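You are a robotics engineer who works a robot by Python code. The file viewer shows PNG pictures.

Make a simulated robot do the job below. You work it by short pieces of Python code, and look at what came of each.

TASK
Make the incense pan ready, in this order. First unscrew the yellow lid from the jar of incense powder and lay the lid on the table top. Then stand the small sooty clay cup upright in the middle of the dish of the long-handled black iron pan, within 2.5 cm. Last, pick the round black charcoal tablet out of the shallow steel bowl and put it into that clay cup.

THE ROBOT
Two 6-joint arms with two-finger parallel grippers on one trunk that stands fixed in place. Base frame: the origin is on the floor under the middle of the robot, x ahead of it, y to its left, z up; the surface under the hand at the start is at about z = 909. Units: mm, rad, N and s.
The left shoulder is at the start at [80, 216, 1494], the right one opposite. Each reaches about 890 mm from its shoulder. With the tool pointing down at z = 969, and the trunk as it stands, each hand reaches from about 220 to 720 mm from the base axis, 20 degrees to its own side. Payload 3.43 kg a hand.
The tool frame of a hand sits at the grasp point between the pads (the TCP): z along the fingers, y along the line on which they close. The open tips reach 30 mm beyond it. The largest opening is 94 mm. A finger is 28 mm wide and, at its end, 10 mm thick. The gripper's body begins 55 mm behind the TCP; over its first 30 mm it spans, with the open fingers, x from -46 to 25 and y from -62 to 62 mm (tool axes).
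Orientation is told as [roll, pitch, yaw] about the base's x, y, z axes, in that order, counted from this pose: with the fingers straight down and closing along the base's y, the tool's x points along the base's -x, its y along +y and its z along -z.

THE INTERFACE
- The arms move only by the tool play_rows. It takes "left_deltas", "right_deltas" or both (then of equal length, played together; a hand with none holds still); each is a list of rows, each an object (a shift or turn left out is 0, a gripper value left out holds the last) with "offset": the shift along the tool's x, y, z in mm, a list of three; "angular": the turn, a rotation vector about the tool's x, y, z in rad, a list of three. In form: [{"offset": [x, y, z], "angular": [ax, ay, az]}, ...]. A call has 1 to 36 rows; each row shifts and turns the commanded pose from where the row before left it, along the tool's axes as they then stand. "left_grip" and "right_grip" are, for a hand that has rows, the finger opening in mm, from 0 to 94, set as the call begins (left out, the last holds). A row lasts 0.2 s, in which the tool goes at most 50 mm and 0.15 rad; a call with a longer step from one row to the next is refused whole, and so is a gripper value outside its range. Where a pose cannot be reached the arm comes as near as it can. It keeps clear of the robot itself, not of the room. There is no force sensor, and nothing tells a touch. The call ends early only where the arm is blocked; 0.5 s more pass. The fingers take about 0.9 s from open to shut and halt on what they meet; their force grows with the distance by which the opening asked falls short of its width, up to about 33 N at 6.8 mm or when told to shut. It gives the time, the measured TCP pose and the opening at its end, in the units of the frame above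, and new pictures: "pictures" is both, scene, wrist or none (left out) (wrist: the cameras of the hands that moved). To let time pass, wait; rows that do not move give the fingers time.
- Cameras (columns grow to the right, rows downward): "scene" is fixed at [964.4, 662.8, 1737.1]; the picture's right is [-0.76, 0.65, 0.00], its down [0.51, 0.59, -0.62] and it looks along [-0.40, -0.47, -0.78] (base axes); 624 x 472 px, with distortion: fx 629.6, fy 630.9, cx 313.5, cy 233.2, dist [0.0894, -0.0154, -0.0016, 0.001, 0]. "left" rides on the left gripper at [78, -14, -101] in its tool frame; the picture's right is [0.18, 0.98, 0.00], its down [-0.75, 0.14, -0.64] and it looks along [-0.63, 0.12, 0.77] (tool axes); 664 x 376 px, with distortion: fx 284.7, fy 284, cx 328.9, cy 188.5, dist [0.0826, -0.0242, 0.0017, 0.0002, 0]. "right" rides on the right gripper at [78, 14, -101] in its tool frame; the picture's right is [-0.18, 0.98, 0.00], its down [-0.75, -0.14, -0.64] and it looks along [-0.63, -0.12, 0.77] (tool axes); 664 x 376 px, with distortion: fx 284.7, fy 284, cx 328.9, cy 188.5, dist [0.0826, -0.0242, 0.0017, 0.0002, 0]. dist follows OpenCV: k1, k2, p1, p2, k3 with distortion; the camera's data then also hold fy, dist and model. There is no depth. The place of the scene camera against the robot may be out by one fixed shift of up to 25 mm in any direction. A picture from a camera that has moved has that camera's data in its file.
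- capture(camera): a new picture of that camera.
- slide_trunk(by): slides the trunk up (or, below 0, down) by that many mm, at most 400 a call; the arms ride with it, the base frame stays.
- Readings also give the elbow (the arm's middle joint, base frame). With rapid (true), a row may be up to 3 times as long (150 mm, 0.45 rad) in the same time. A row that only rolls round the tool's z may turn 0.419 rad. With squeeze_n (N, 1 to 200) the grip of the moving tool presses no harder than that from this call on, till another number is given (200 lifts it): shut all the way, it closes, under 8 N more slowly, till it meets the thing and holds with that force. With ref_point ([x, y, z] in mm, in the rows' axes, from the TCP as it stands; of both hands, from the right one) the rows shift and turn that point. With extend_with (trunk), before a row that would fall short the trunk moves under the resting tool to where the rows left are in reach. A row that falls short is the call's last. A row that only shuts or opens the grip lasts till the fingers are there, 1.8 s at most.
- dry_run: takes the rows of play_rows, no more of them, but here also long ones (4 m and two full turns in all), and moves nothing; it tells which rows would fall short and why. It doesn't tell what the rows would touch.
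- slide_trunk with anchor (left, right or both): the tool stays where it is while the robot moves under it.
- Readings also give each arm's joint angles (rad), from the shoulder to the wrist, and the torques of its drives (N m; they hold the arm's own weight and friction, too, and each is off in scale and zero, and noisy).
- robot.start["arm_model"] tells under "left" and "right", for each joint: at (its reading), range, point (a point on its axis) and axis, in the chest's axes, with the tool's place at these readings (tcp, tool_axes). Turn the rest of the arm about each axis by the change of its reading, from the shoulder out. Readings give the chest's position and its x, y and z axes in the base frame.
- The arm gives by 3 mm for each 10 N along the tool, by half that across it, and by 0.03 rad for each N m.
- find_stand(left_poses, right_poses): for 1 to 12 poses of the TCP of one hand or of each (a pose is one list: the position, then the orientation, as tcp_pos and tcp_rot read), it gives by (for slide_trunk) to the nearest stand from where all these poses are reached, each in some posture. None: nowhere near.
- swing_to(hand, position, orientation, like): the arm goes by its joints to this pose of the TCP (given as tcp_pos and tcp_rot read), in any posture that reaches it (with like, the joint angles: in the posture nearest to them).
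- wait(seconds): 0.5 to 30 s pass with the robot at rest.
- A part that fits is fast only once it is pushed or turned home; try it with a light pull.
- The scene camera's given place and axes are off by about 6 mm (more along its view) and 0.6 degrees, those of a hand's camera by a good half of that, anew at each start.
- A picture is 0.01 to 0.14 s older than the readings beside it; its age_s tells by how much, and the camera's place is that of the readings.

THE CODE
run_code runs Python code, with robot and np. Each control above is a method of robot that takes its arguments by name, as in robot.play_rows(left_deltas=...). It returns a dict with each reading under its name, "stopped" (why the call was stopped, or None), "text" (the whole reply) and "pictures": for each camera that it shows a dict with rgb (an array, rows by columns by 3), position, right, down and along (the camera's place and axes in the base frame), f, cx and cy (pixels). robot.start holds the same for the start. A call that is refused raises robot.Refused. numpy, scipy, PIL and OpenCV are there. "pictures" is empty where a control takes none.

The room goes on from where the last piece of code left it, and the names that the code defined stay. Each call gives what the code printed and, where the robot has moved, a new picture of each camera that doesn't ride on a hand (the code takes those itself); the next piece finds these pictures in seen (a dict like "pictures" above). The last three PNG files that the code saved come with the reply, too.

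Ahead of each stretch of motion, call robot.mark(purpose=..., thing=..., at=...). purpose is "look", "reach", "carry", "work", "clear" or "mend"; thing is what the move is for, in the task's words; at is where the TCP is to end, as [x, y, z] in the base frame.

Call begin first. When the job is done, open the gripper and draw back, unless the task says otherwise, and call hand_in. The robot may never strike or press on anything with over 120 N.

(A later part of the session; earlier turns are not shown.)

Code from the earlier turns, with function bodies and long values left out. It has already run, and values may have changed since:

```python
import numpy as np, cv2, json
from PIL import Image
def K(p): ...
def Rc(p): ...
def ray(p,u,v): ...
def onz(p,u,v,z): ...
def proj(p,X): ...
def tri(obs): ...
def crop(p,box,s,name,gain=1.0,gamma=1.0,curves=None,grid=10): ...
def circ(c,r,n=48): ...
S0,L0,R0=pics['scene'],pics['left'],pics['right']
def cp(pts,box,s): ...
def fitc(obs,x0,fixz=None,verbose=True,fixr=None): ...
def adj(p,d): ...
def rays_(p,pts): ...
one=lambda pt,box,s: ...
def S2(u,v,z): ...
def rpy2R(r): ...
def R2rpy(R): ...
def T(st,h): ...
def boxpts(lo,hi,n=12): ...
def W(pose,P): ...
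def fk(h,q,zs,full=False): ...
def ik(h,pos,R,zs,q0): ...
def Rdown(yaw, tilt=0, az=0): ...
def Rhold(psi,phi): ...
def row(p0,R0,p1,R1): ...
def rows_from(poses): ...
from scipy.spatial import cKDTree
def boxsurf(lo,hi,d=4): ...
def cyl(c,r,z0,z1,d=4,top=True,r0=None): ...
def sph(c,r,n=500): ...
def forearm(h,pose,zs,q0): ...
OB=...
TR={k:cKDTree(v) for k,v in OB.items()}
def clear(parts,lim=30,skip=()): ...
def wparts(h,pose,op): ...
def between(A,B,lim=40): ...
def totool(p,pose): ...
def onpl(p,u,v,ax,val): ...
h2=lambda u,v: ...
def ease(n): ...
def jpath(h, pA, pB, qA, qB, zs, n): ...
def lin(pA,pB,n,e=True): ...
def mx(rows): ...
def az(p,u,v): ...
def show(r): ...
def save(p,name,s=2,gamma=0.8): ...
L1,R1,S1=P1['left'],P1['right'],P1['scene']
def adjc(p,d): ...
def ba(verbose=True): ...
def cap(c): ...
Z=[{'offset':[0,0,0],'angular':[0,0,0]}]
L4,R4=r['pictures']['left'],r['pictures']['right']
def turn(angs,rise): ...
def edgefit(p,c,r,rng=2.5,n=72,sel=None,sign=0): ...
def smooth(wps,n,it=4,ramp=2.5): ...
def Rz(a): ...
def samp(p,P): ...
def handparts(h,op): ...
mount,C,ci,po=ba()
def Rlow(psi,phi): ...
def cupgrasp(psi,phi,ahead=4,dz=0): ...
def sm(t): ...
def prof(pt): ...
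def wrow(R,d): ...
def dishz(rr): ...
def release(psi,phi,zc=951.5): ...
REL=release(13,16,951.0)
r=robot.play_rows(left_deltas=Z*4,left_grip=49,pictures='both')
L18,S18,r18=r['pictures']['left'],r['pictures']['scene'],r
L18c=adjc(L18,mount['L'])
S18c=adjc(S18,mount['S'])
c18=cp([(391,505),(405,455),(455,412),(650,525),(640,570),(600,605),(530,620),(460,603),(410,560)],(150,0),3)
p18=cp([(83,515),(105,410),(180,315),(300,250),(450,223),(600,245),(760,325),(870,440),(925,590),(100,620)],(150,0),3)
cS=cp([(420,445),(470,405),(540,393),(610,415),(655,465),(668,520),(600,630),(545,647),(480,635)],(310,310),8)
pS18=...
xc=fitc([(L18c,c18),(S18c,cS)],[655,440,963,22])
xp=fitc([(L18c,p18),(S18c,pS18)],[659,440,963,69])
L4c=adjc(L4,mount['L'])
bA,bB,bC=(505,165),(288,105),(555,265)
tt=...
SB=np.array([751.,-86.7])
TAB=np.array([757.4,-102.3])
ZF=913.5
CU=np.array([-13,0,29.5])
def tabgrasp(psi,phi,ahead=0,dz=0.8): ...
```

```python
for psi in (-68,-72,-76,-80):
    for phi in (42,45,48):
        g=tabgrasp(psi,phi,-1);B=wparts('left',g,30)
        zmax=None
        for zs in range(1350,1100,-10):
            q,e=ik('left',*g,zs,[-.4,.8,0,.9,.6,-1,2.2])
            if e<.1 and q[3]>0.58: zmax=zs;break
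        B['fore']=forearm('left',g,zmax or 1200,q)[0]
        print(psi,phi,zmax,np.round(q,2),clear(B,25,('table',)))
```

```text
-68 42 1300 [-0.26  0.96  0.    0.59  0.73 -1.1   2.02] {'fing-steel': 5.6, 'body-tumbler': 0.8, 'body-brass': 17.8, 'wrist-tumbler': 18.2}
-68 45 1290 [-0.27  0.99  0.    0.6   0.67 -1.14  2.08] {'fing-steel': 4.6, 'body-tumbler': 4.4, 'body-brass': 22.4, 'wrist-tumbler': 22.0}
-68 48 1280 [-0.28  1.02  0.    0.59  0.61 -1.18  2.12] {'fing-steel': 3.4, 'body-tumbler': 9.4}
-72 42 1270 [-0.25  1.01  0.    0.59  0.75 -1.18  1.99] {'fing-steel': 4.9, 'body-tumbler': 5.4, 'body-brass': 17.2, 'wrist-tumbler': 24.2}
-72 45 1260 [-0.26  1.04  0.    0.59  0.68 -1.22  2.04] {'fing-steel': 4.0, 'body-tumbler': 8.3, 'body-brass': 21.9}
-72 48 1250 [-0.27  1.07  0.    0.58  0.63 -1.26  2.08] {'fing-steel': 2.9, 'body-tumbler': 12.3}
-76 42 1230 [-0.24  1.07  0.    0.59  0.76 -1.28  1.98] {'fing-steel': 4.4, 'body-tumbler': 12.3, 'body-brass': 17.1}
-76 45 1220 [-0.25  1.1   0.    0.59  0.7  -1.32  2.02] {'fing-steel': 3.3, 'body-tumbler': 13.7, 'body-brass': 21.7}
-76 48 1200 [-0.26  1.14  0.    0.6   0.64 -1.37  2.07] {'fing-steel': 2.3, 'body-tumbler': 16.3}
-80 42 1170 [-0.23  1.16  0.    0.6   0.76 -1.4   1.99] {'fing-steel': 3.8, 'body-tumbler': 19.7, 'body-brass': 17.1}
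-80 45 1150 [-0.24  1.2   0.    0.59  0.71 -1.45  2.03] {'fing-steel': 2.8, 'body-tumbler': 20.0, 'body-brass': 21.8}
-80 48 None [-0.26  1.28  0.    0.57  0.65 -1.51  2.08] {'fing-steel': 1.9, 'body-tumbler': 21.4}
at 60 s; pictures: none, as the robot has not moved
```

```python
CUP2=xc[:2].copy()
OB['cup']=cyl(CUP2,22,946,966,2,top=False,r0=15);TR['cup']=cKDTree(OB['cup'])
ZS2=1262;DZ=np.array([0,0,1408.4-ZS2])
GT=tabgrasp(-73,44,-1)
preT=(GT[0]+[0,0,42],GT[1])
p0=T(r,'left')[0];Ra=REL[1]
P1_=lin((p0,Ra),(p0+[-3,-1,42],Ra),4)
P2_=smooth([P1_[-1],(np.array([655,385,1075.]),Rhold(5,20)),(np.array([730,130,1125.]),Rhold(-38,34)),(preT[0]+DZ,preT[1])],17)
q=np.array(r['left_joint angles'])
for a in P2_:
    B=wparts('left',a,49);B['fore'],q,e=forearm('left',a,1408,q);print(np.round(a[0]),np.round(q,2),round(e,1),clear(B,40))
rl1,rl2=rows_from(P1_),rows_from(P2_);print(mx(rl2))
d=robot.dry_run(left_deltas=rl1+rl2+rows_from([P2_[-1],(GT[0]+DZ,GT[1])]))['text'];print(d);assert d.startswith('every')
assert mx(rl2)[0]<50 and mx(rl2)[1]<.15
robot.mark(purpose='clear',thing='small sooty clay cup',at=[float(v) for v in np.round(P1_[-1][0])])
r=robot.play_rows(left_deltas=rl1,pictures='wrist');L19=r['pictures']['left']
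robot.mark(purpose='reach',thing='round black charcoal tablet',at=[float(v) for v in np.round(GT[0])])
r=robot.play_rows(left_deltas=rl2,left_grip=31,pictures='both');show(r);print(P2_[-1][0],R2rpy(GT[1]))
L20,S20,r20=r['pictures']['left'],r['pictures']['scene'],r
save(L20,'a.png');crop(S20,(310,310,450,440),8,'b.png',gamma=0.6)
B=wparts('left',preT,31);B['fore']=forearm('left',preT,ZS2,q)[0];print(clear(B,40))
```

```text
[ 636.  435. 1014.] [ 0.45  0.13  0.    1.61  0.46 -0.5   2.67] 0.0 {'fing-cup': 27.8, 'body-pan': 29.5}
[ 638.  429. 1021.] [ 0.44  0.13  0.    1.63  0.45 -0.53  2.68] 0.0 {'fing-cup': 34.3, 'body-pan': 34.7}
[ 645.  413. 1041.] [ 0.42  0.15  0.    1.69  0.42 -0.63  2.71] 0.0 {}
[ 655.  381. 1065.] [ 0.38  0.18  0.    1.75  0.41 -0.76  2.72] 0.0 {}
[ 666.  346. 1078.] [ 0.33  0.21  0.    1.77  0.43 -0.87  2.7 ] 0.0 {}
[ 677.  310. 1088.] [ 0.28  0.25  0.    1.77  0.46 -0.96  2.67] 0.0 {}
[ 687.  275. 1096.] [ 0.23  0.29  0.    1.76  0.48 -1.03  2.64] 0.0 {}
[ 698.  239. 1104.] [ 0.18  0.34  0.    1.73  0.51 -1.11  2.61] 0.0 {}
[ 708.  203. 1110.] [ 0.13  0.4   0.    1.68  0.53 -1.17  2.58] 0.0 {}
[ 717.  166. 1116.] [ 0.08  0.46  0.    1.63  0.56 -1.23  2.54] 0.0 {}
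[ 725.  129. 1120.] [ 0.03  0.52  0.    1.56  0.58 -1.27  2.5 ] 0.0 {}
[ 731.   92. 1124.] [-0.02  0.59  0.    1.47  0.6  -1.31  2.46] 0.0 {}
[ 737.   54. 1127.] [-0.07  0.66  0.    1.37  0.62 -1.34  2.41] 0.0 {}
[ 742.   17. 1129.] [-0.12  0.73  0.    1.26  0.64 -1.36  2.34] 0.0 {}
[ 746.  -21. 1130.] [-0.17  0.82  0.    1.11  0.65 -1.36  2.27] 0.0 {}
[ 750.  -59. 1132.] [-0.22  0.92  0.    0.92  0.67 -1.35  2.19] 0.0 {}
[ 753.  -82. 1132.] [-0.25  1.01  0.    0.77  0.68 -1.33  2.12] 0.0 {}
[ 754.  -90. 1133.] [-0.25  1.04  0.    0.7   0.69 -1.32  2.09] 0.0 {}
(np.float64(41.2), np.float64(0.111))
every row is in reach
stopped None
t 65.1
left_tcp_pos [753.5, -89.7, 1134.8]
left_tcp_rot [-0.005, 0.8, 1.866]
left_opening 30.5
left_joint angles [-0.255, 1.042, 0.0, 0.707, 0.682, -1.318, 2.096]
left_joint torques [-1.74, 24.67, 0.76, 6.91, 0.66, 0.39, 0.24]
right_tcp_pos [650.5, -335.6, 1255.0]
right_tcp_rot [-0.021, 1.36, 2.667]
right_opening 93.9
right_joint angles [0.086, 0.346, 0.0, 2.093, -0.398, -1.126, -2.878]
right_joint torques [-1.78, 8.93, 0.87, 7.13, -0.11, 1.14, -0.18]
chest position [0.9, -0.5, 1408.4]
[ 753.54362736  -89.68637346 1132.54383933] [-0.          0.80285146  1.8675023 ]
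{'fing-steel': 28.9, 'body-tumbler': 30.7}
at 65 s; pictures: scene, a.png, b.png
```

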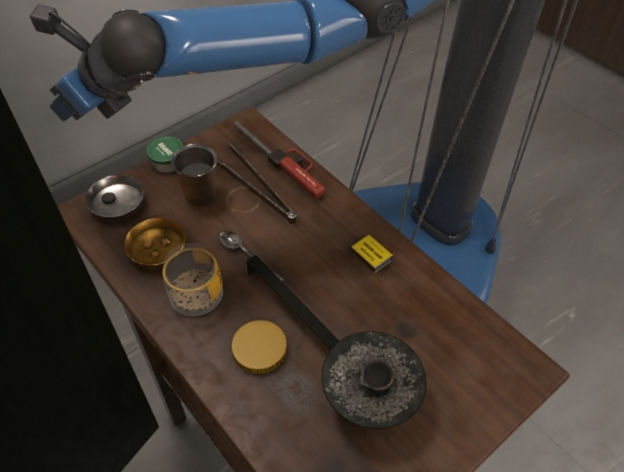

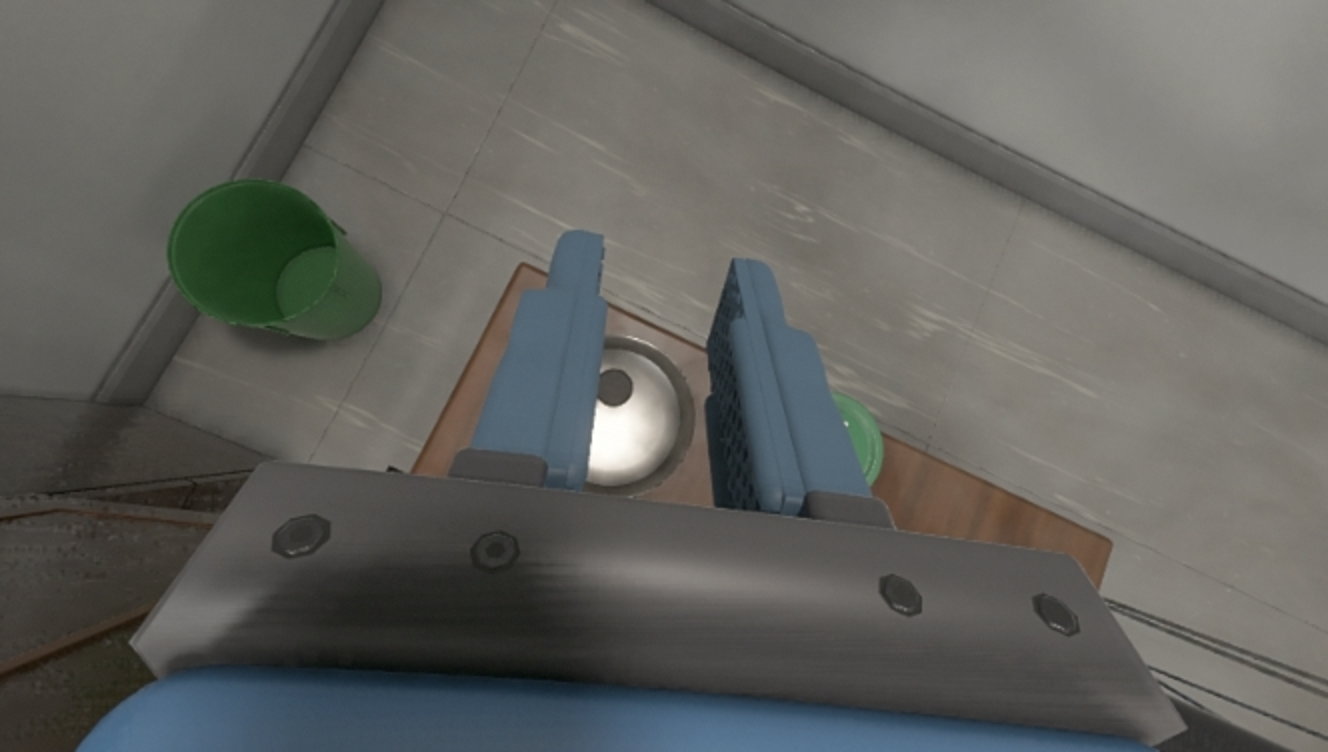

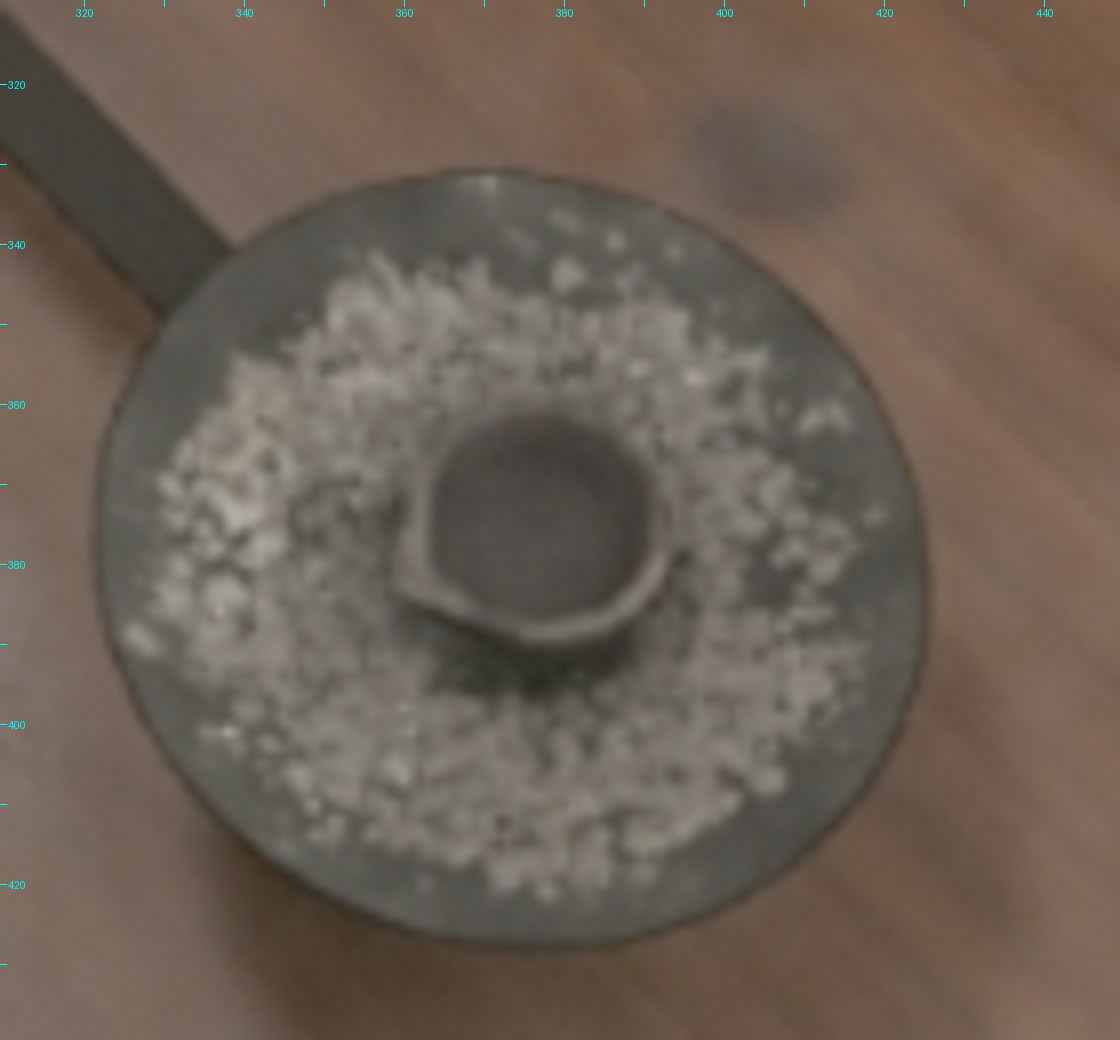

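```python
r=robot.slide_trunk(by=-148);show(r)
L21,S21,r21=cap('left'),cap('scene'),r
L21c=adjc(L21,mount['L']);L20c=adjc(L20,mount['L'])
cur=[circ([*TAB,919.5],11.4,24),circ([*SB,932],47.3)]
crop(L21c,(230,100,430,280),6,'a.png',gamma=0.8,curves=cur)
crop(L20c,(285,160,360,255),11,'b.png',gamma=0.8,curves=cur,grid=5)
crop(S21,(60,90,260,260),6,'c.png',gamma=0.7)
```

```text
stopped None
t 67.6
left_tcp_pos [752.4, -88.4, 987.4]
left_tcp_rot [-0.002, 0.8, 1.866]
left_opening 30.5
left_joint angles [-0.255, 1.04, 0.0, 0.703, 0.684, -1.316, 2.093]
left_joint torques [-1.31, 24.72, 1.11, 6.59, 0.62, 0.48, 0.34]
right_tcp_pos [651.2, -337.1, 1108.2]
right_tcp_rot [-0.023, 1.359, 2.668]
right_opening 93.9
right_joint angles [0.084, 0.344, 0.0, 2.091, -0.4, -1.122, -2.875]
right_joint torques [-1.32, 8.52, 0.37, 7.23, 0.01, 1.2, -0.18]
chest position [-0.2, 0.7, 1262.7]
at 68 s; pictures: scene, a.png, b.png, c.png
```

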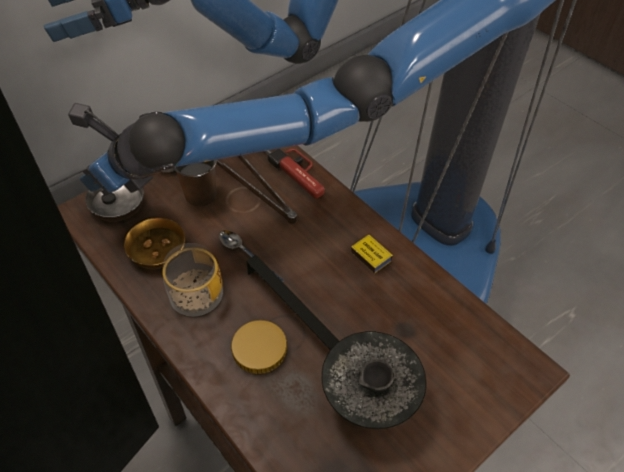

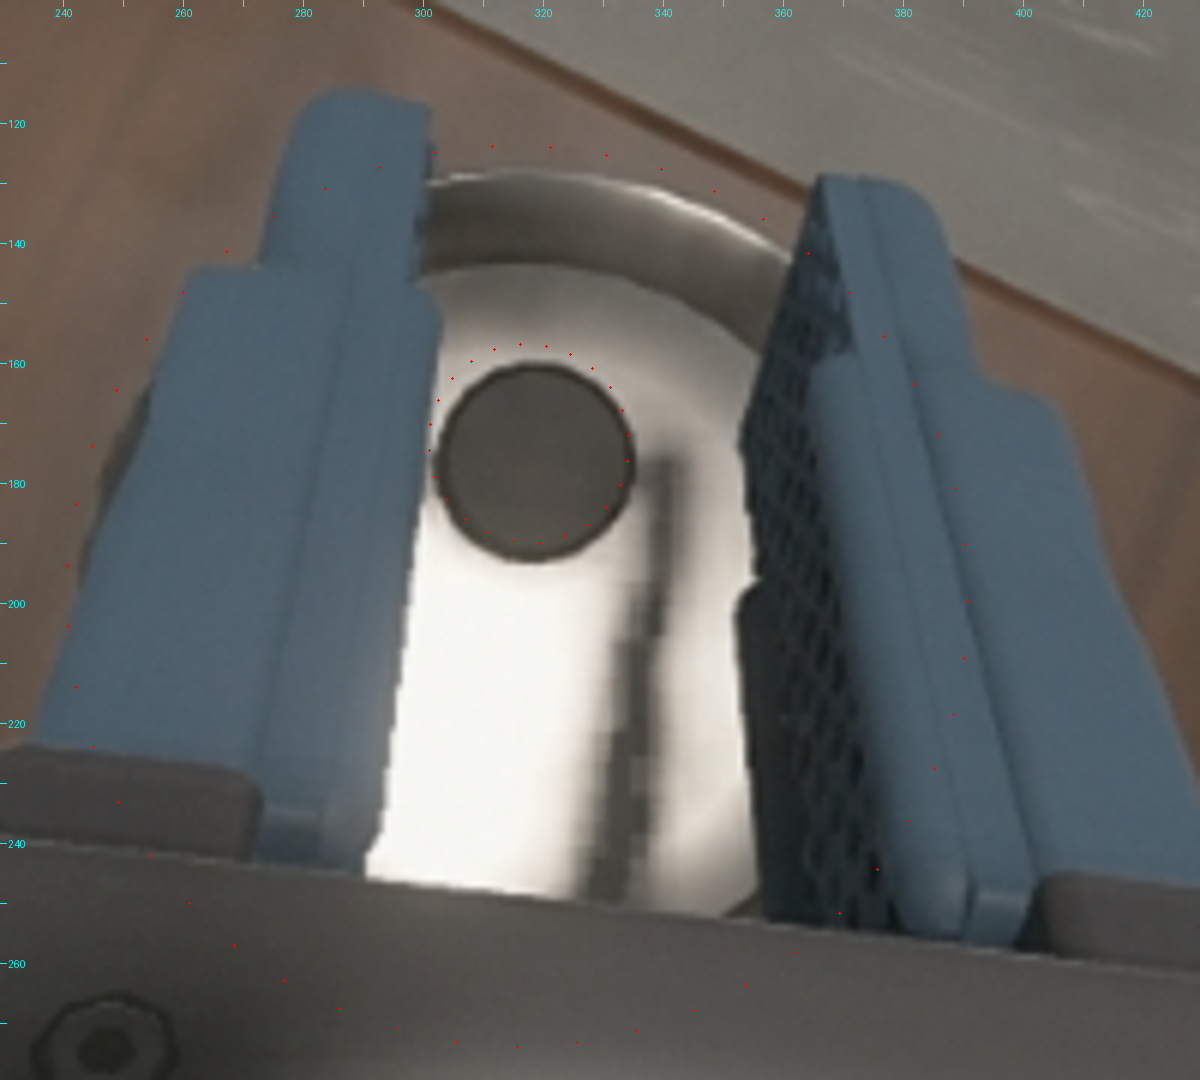

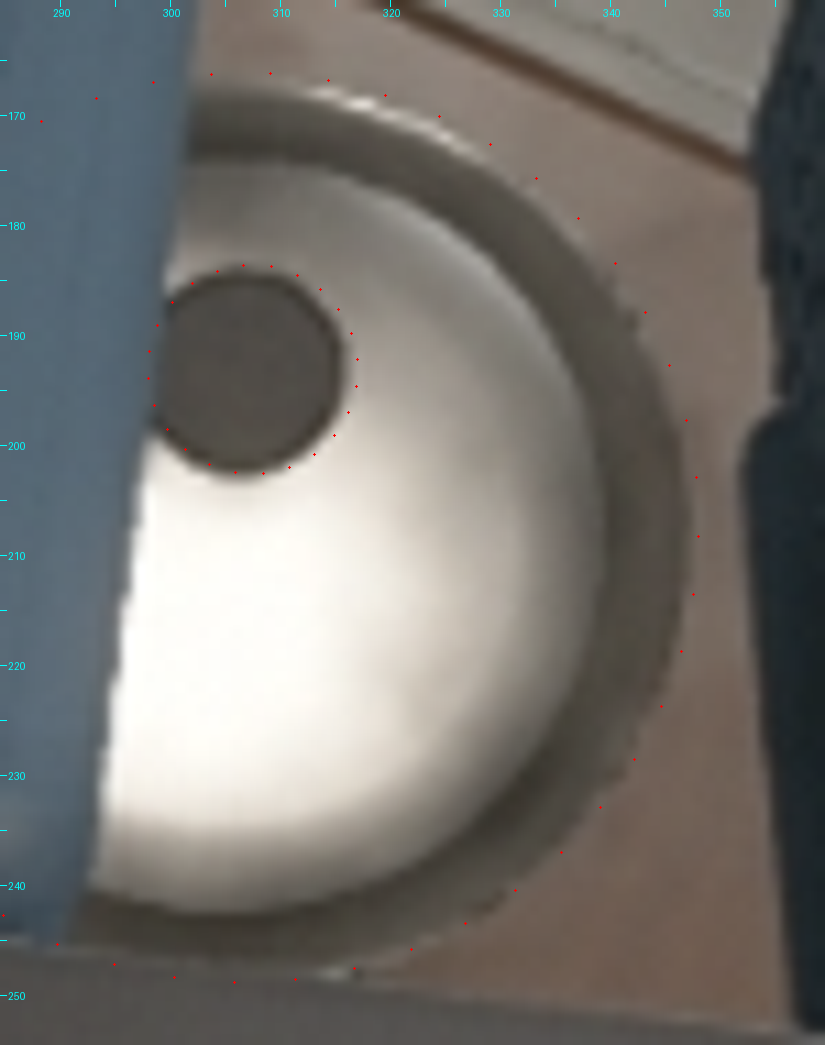

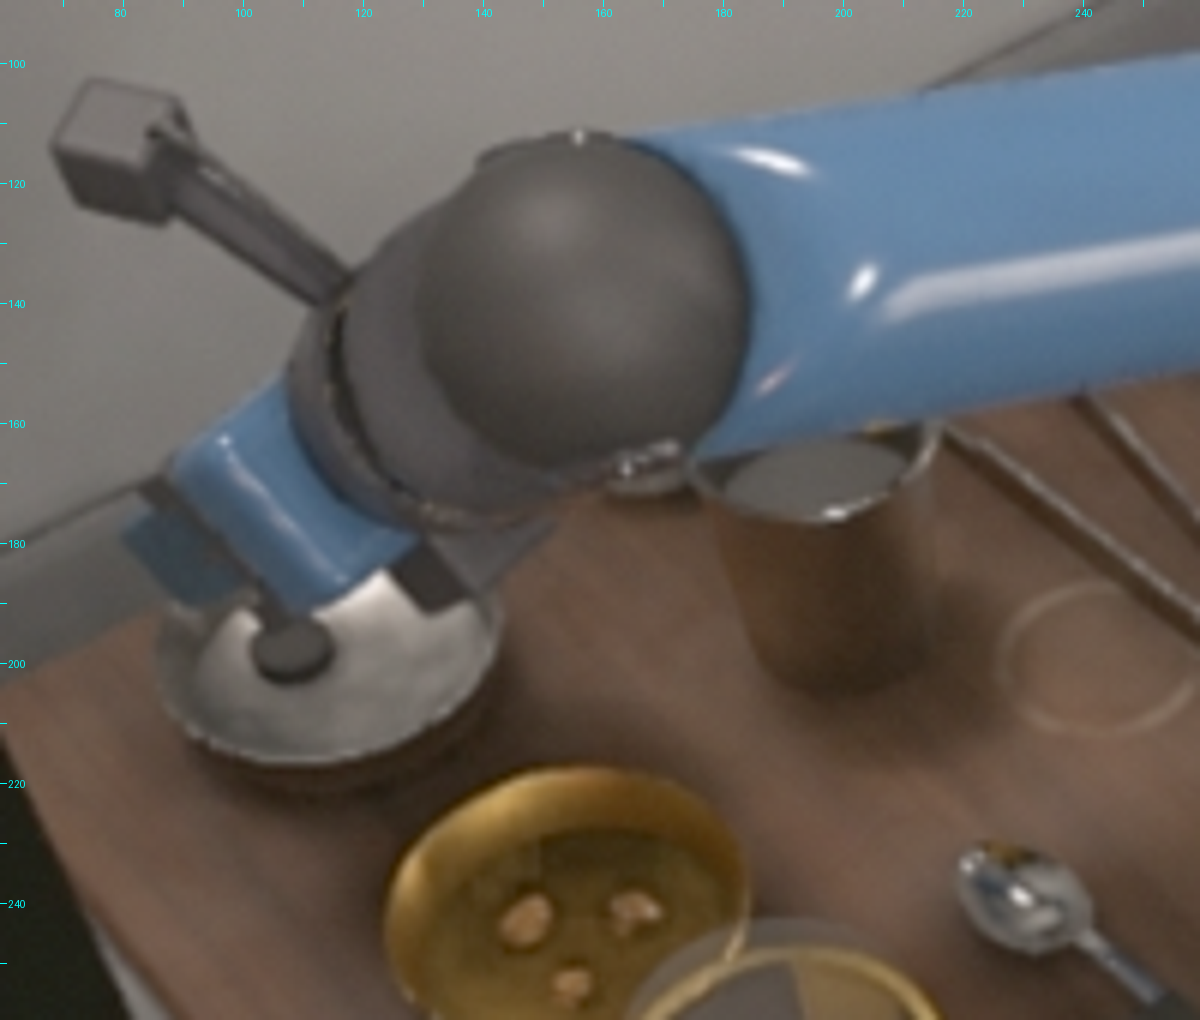

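```python
ps=T(r,'left');bx=(230,100)
t21=cp([(433,465),(460,395),(535,361),(605,388),(636,460),(607,533),(535,564),(462,535)],bx,6)
for z in (917,918.5,920): x=fitc([(L21c,t21)],[757,-102,918,11],fixz=z)
x=fitc([(L21c,t21)],[757,-102,918,11],fixz=918.5)
rm=cp([(430,182),(530,170),(640,185),(720,218),(785,260),(140,410),(100,490),(80,560)],bx,6)
xr=fitc([(L21c,rm)],[751,-86,932,47],fixz=931)
print('corners pred',np.round(proj(L21c,W(ps,[[13,15.25,29],[-13,15.25,29],[13,-15.25,29]])),1),'seen',np.round(cp([(820,176),(740,440),(430,104)],bx,6),1))
print('corner now',np.round(W(ps,[CU])[0],1))
# height from low side views, referred to the table seen in the same picture
print(np.round(tri([(L21c,*t21.mean(0)),(L4c,*one((692,364),bA,8))])[0],1),np.round(tri([(L21c,*t21.mean(0)),(C['L'],*one((108,193),(0,0),4))])[0],1),np.round(tri([(L21c,*t21.mean(0)),(C['L2'],*one((632,410),(480,130),8))])[0],1))
```

```text
[ 755.8 -101.   917.    11.8] rms 0.14
[ 755.9 -100.8  918.5   11.7] rms 0.14
[ 755.9 -100.5  920.    11.6] rms 0.14
[ 755.9 -100.8  918.5   11.7] rms 0.14
[749.4 -85.1 931.   46.8] rms 0.35
corners pred [[364.4 131.3]
 [352.  172.7]
 [303.1 120.9]] seen [[366.2 128.8]
 [352.8 172.8]
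 [301.2 116.8]]
corner now [ 756.  -100.   957.5]
[ 757.4 -100.5  921.3] [ 755.9 -100.2  922.2] [ 756.9 -100.6  920.1]
at 68 s; pictures: none, as the robot has not moved
```

```python
p0=ps[0];Rt_=GT[1]
PL=lin((p0,Rt_),(p0+[-0.3,0.3,-38],Rt_),4)+[(p0+[-0.3,0.3,-41],Rt_),(p0+[-0.3,0.3,-42.5],Rt_)]
r=robot.play_rows(left_deltas=rows_from(PL),pictures='both');show(r)
ps=T(r,'left');print('corner',np.round(W(ps,[CU])[0],1))
L22,S22,r22=r['pictures']['left'],r['pictures']['scene'],r
L22c=adjc(L22,mount['L'])
crop(L22c,(230,80,430,260),6,'a.png',gamma=0.8)
crop(S22,(60,120,260,260),6,'c.png',gamma=0.7)
```

```text
stopped None
t 69.0
left_tcp_pos [752.6, -88.3, 944.9]
left_tcp_rot [-0.005, 0.802, 1.865]
left_opening 30.4
left_joint angles [-0.255, 1.035, 0.0, 0.583, 0.71, -1.215, 2.007]
left_joint torques [-1.05, 23.01, 0.55, 6.53, 0.54, 0.32, 0.31]
right_tcp_pos [650.1, -336.6, 1107.2]
right_tcp_rot [-0.021, 1.36, 2.669]
right_opening 93.9
right_joint angles [0.086, 0.342, 0.0, 2.091, -0.4, -1.121, -2.875]
right_joint torques [-1.9, 8.79, 0.77, 7.04, -0.02, 1.17, -0.21]
chest position [-0.3, 0.7, 1262.7]
corner [756.3 -99.9 915. ]
at 69 s; pictures: scene, a.png, c.png
```

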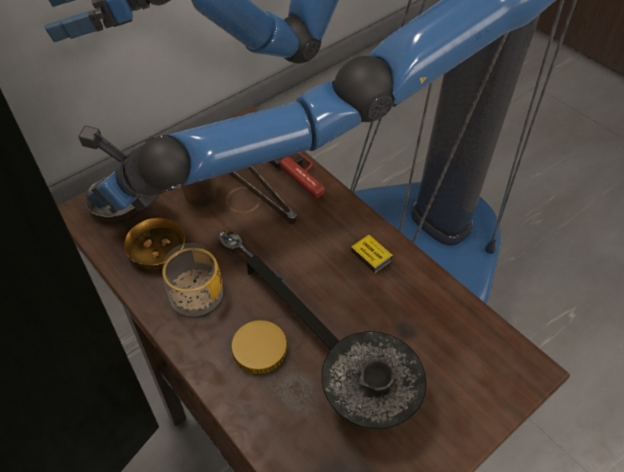

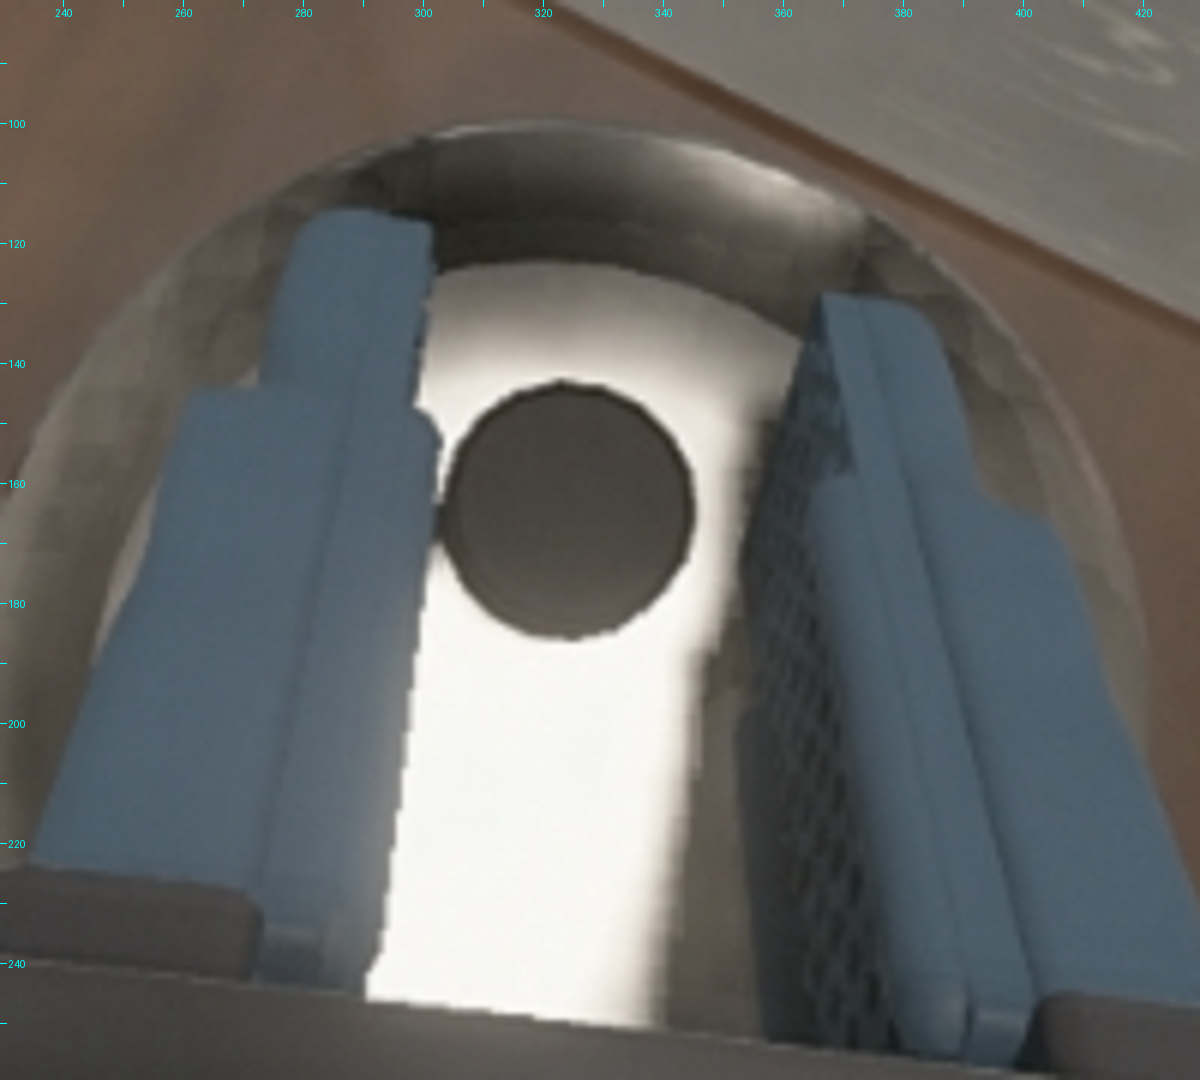

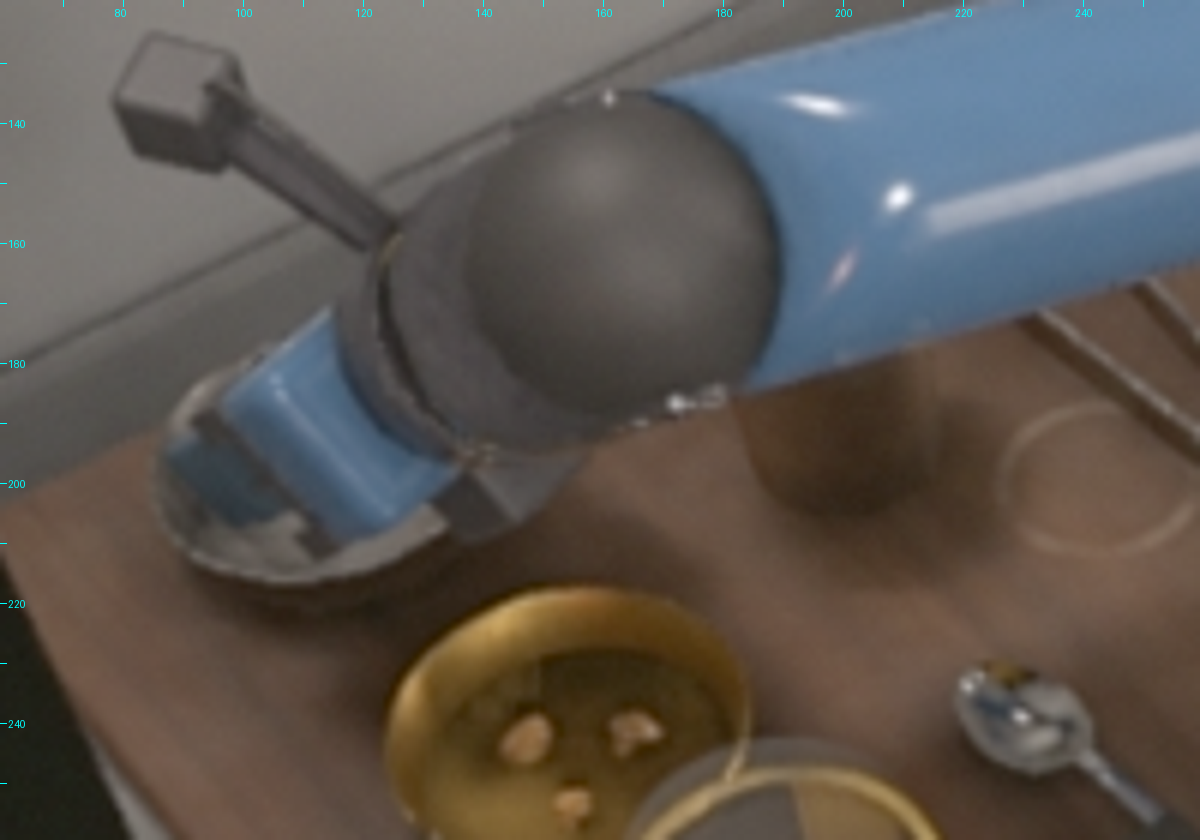

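```python
e21=edgefit(L21c,[755.9,-100.8,919],11.7,1.8,sign=1,sel=lambda t:True);e22=edgefit(L22c,[756.3,-102,919],11.7,2.2,sign=1)
for z in (914,916,918,920,922):
    a=fitc([(L21c,e21)],[757,-102,918,11],fixz=z,verbose=False);b=fitc([(L22c,e22)],[757,-102,918,11],fixz=z,verbose=False);print(z,np.round(a,2),np.round(b,2))
bx=(230,80)
r22_=cp([(5,500),(70,380),(170,260),(320,168),(440,128),(550,118),(700,143),(860,207),(990,325),(1100,490),(1148,660)],bx,6)
for z in (929,931,933): print(np.round(fitc([(L22c,r22_)],[751,-86,932,47],fixz=z,verbose=False),1),np.round(fitc([(L21c,rm)],[751,-86,932,47],fixz=z,verbose=False),1))
print(np.round(W(ps,[[-14,0,30],[14,25,30],[14,-25,30]]),1))
a=np.hstack([p['rgb'][170:225,78:150] for p in (S21,S22)]);Image.fromarray(a).resize((144*9,55*9),Image.BICUBIC).save('a.png')
```

```text
914 [ 755.65 -101.47  914.     11.86] [ 756.58 -102.78  914.     12.04]
916 [ 755.72 -101.14  916.     11.74] [ 756.63 -102.35  916.     11.89]
918 [ 755.78 -100.81  918.     11.62] [ 756.69 -101.92  918.     11.73]
920 [ 755.84 -100.47  920.     11.5 ] [ 756.74 -101.49  920.     11.58]
922 [ 755.9  -100.14  922.     11.38] [ 756.8  -101.07  922.     11.42]
[749.6 -86.2 929.   48.8] [749.2 -85.3 929.   47.4]
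[749.8 -86.  931.   48.1] [749.4 -85.1 931.   46.8]
[749.9 -85.7 933.   47.4] [749.5 -85.  933.   46.3]
[[ 756.2  -99.6  914. ]
 [ 737.9 -125.5  934. ]
 [ 785.7 -110.9  934.2]]
at 69 s; pictures: a.png
```

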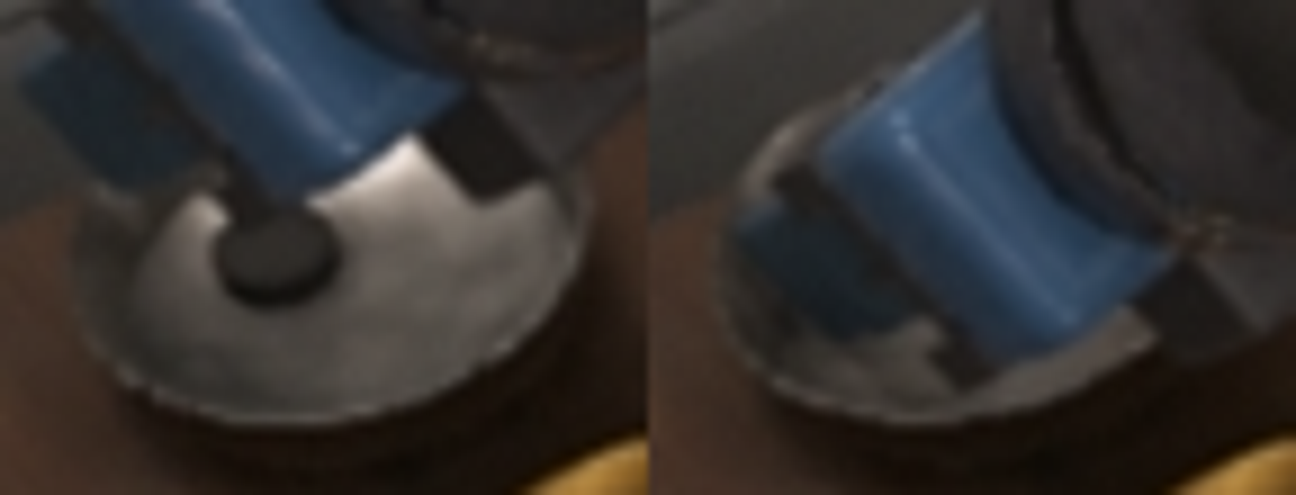

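```python
r=robot.play_rows(left_deltas=Z*4,left_grip=18.5,squeeze_n=7,pictures='wrist');print(r['t'],r['left_opening'],r['left_tcp_pos'],r['left_joint torques'])
L23=r['pictures']['left'];crop(L23,(230,80,430,260),5,'a.png',gamma=0.8)
if r['left_opening']>19.8:
    robot.mark(purpose='carry',thing='round black charcoal tablet',at=[640,440,1000])
    r=robot.play_rows(left_deltas=[wrow(Rt_,[-0.2,0.6,3]),wrow(Rt_,[-0.4,1.2,7]),wrow(Rt_,[-0.2,0.6,4])],pictures='wrist');show(r)
    L24=r['pictures']['left'];crop(L24,(230,80,430,260),5,'b.png',gamma=0.8)
```

```text
71.0 22.2 [754.4, -87.8, 943.7] [-0.71, 24.47, 0.76, 6.8, 0.43, 0.36, 0.29]
stopped None
t 71.9
left_tcp_pos [751.4, -86.2, 957.6]
left_tcp_rot [-0.005, 0.805, 1.866]
left_opening 22.2
left_joint angles [-0.251, 1.021, 0.0, 0.649, 0.7, -1.257, 2.039]
left_joint torques [-1.45, 24.74, 1.41, 6.65, 0.67, 0.35, 0.27]
right_tcp_pos [650.4, -336.6, 1106.9]
right_tcp_rot [-0.021, 1.36, 2.669]
right_opening 93.9
right_joint angles [0.086, 0.342, 0.0, 2.091, -0.4, -1.121, -2.875]
right_joint torques [-1.69, 8.94, 0.53, 7.2, -0.13, 1.17, -0.24]
chest position [-0.0, 0.7, 1262.6]
at 72 s; pictures: scene, a.png, b.png
```

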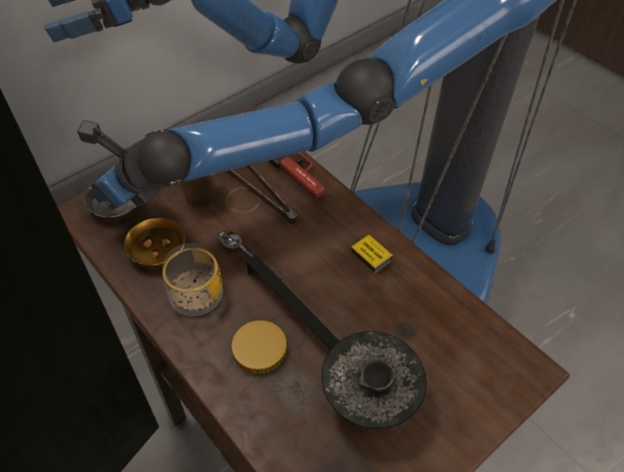

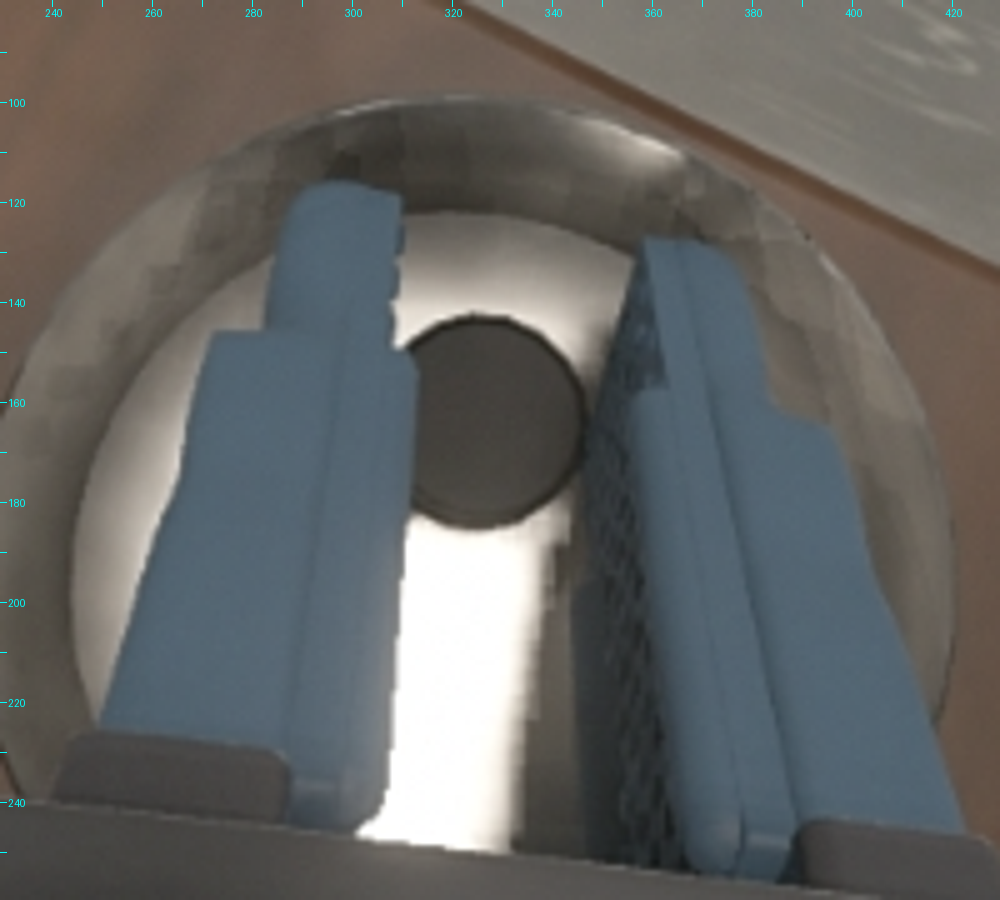

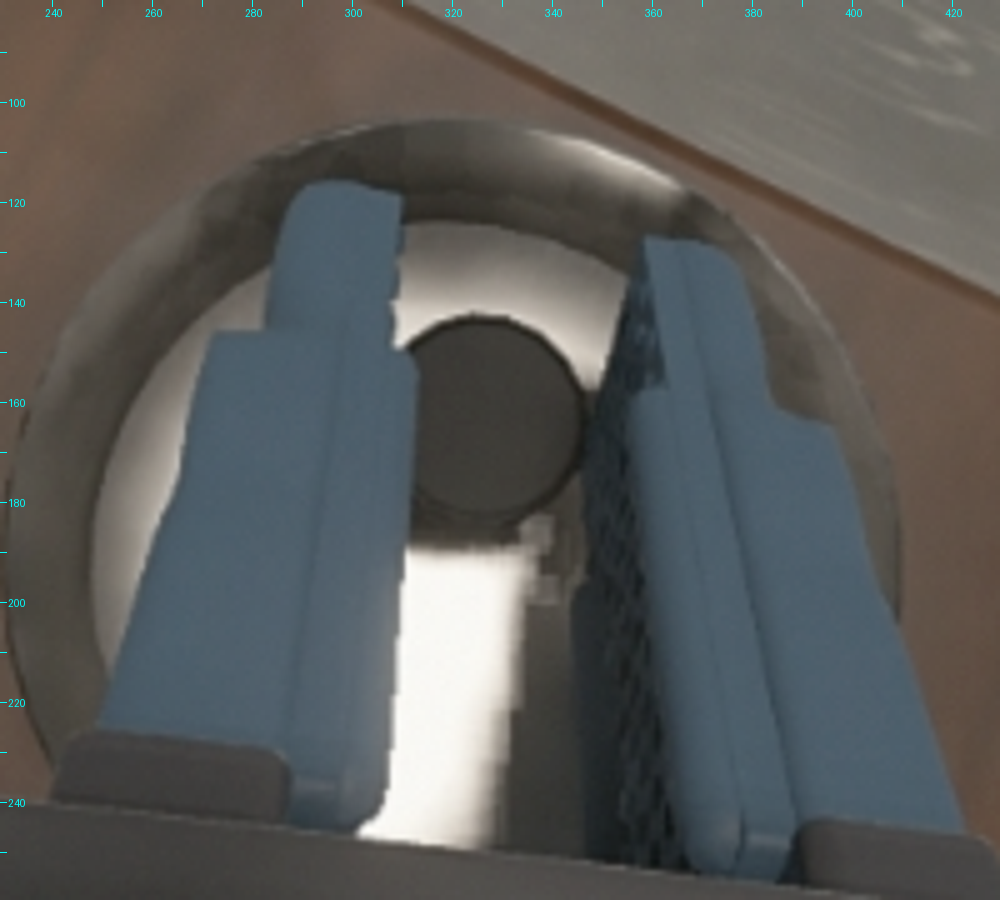

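```python
TABT=GT[1].T@(np.array([756.7,-101.8,917])-np.array([752.6,-88.3,944.9]));TABT[1]=0;print(TABT)
CL=np.array([-14,0,30.])
def putpose(psi,xy,zc):
    R=Rhold(psi,44);p=np.r_[xy,0]-R@TABT;p[2]=zc-(R@CL)[2];return p,R
PUT=putpose(2,CUP2,967.5)
p0=T(r,'left')[0]
PL=smooth([(p0,Rt_),(p0+[-6,12,75],Rt_),(np.array([715,40,1062.]),Rhold(-56,44)),(np.array([660,300,1062.]),Rhold(-14,44)),(PUT[0]+[0,-8,55],PUT[1]),(PUT[0]+[0,0,18],PUT[1])],21)
q=np.array(r['left_joint angles'])
for a in PL:
    B=wparts('left',a,23);B['fore'],q,e=forearm('left',a,1262.6,q);print(np.round(a[0]),np.round(q,2),round(e,1),clear(B,25))
rl=rows_from(PL);print(mx(rl))
d=robot.dry_run(left_deltas=rl+rows_from([PL[-1],PUT]))['text'];print(d)
```

```text
[-10.26875788   0.          29.53001739]
[751. -86. 958.] [-0.25  1.02  0.    0.65  0.7  -1.27  2.04] 0.0 {'fing-steel': 16.6, 'fing-table': 18.8, 'body-tumbler': 11.2}
[751. -85. 966.] [-0.25  1.01  0.    0.69  0.69 -1.29  2.06] 0.0 {'fing-steel': 22.1, 'body-tumbler': 14.0}
[749. -81. 990.] [-0.24  1.    0.    0.79  0.68 -1.36  2.11] 0.0 {}
[ 743.  -64. 1025.] [-0.22  0.97  0.    0.96  0.66 -1.46  2.21] 0.0 {}
[ 735.  -35. 1042.] [-0.19  0.91  0.    1.14  0.64 -1.54  2.31] 0.0 {}
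[ 727.   -5. 1050.] [-0.15  0.86  0.    1.28  0.62 -1.59  2.39] 0.0 {}
[ 720.   25. 1055.] [-0.12  0.81  0.    1.4   0.6  -1.62  2.46] 0.0 {}
[ 713.   55. 1058.] [-0.08  0.76  0.    1.5   0.58 -1.65  2.52] 0.0 {}
[ 706.   85. 1060.] [-0.04  0.73  0.    1.58  0.55 -1.67  2.57] 0.0 {}
[ 699.  115. 1061.] [ 0.    0.69  0.    1.66  0.53 -1.69  2.62] 0.0 {}
[ 693.  145. 1062.] [ 0.05  0.66  0.    1.72  0.5  -1.7   2.66] 0.0 {}
[ 687.  175. 1062.] [ 0.09  0.64  0.    1.77  0.48 -1.71  2.7 ] 0.0 {}
[ 680.  205. 1062.] [ 0.13  0.62  0.    1.81  0.45 -1.72  2.73] 0.0 {}
[ 674.  235. 1062.] [ 0.18  0.6   0.    1.85  0.43 -1.73  2.76] 0.0 {}
[ 668.  266. 1061.] [ 0.22  0.58  0.    1.87  0.4  -1.73  2.79] 0.0 {}
[ 662.  297. 1061.] [ 0.27  0.57  0.    1.89  0.38 -1.73  2.81] 0.0 {}
[ 656.  328. 1060.] [ 0.32  0.57  0.    1.9   0.36 -1.72  2.83] 0.0 {}
[ 651.  361. 1058.] [ 0.37  0.57  0.    1.9   0.34 -1.71  2.84] 0.0 {}
[ 646.  394. 1055.] [ 0.42  0.57  0.    1.88  0.33 -1.69  2.85] 0.0 {}
[ 641.  427. 1045.] [ 0.47  0.56  0.    1.85  0.32 -1.66  2.85] 0.0 {}
[ 640.  439. 1025.] [ 0.49  0.53  0.    1.83  0.32 -1.6   2.83] 0.0 {}
[ 640.  440. 1016.] [ 0.49  0.52  0.    1.82  0.32 -1.58  2.82] 0.0 {'fing-cup': 20.6}
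(np.float64(39.0), np.float64(0.084))
every row is in reach
at 72 s; pictures: scene
```

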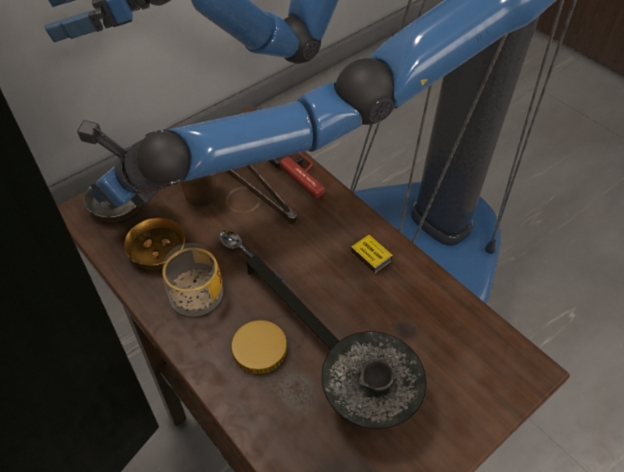

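```python
robot.mark(purpose='carry',thing='round black charcoal tablet',at=[float(v) for v in np.round(PUT[0])])
r=robot.play_rows(left_deltas=rl,pictures='both');show(r);print(PL[-1][0])
L25,S25,r25=r['pictures']['left'],r['pictures']['scene'],r
L25c=adjc(L25,mount['L']);S25c=adjc(S25,mount['S'])
cur=[circ([*CUP2,964.6],22,32),circ([659.8,441,964.5],68.3)]
crop(L25c,(220,70,440,270),5,'a.png',gamma=0.7,curves=cur)
crop(S25c,(310,300,450,440),7,'b.png',gamma=0.6,curves=cur)
```

```text
stopped None
t 76.8
left_tcp_pos [640.3, 440.6, 1016.0]
left_tcp_rot [0.007, 0.803, -3.104]
left_opening 22.2
left_joint angles [0.49, 0.52, 0.0, 1.808, 0.326, -1.58, 2.819]
left_joint torques [-0.61, 18.61, 0.72, 5.61, 0.19, 0.74, 0.12]
right_tcp_pos [650.4, -336.5, 1106.9]
right_tcp_rot [-0.021, 1.36, 2.671]
right_opening 93.9
right_joint angles [0.086, 0.342, 0.0, 2.091, -0.4, -1.121, -2.875]
right_joint torques [-1.92, 8.49, -0.06, 7.21, -0.01, 1.17, -0.22]
chest position [-0.0, 0.8, 1262.6]
[ 639.80968309  440.33879892 1016.41050832]
at 77 s; pictures: scene, a.png, b.png
```

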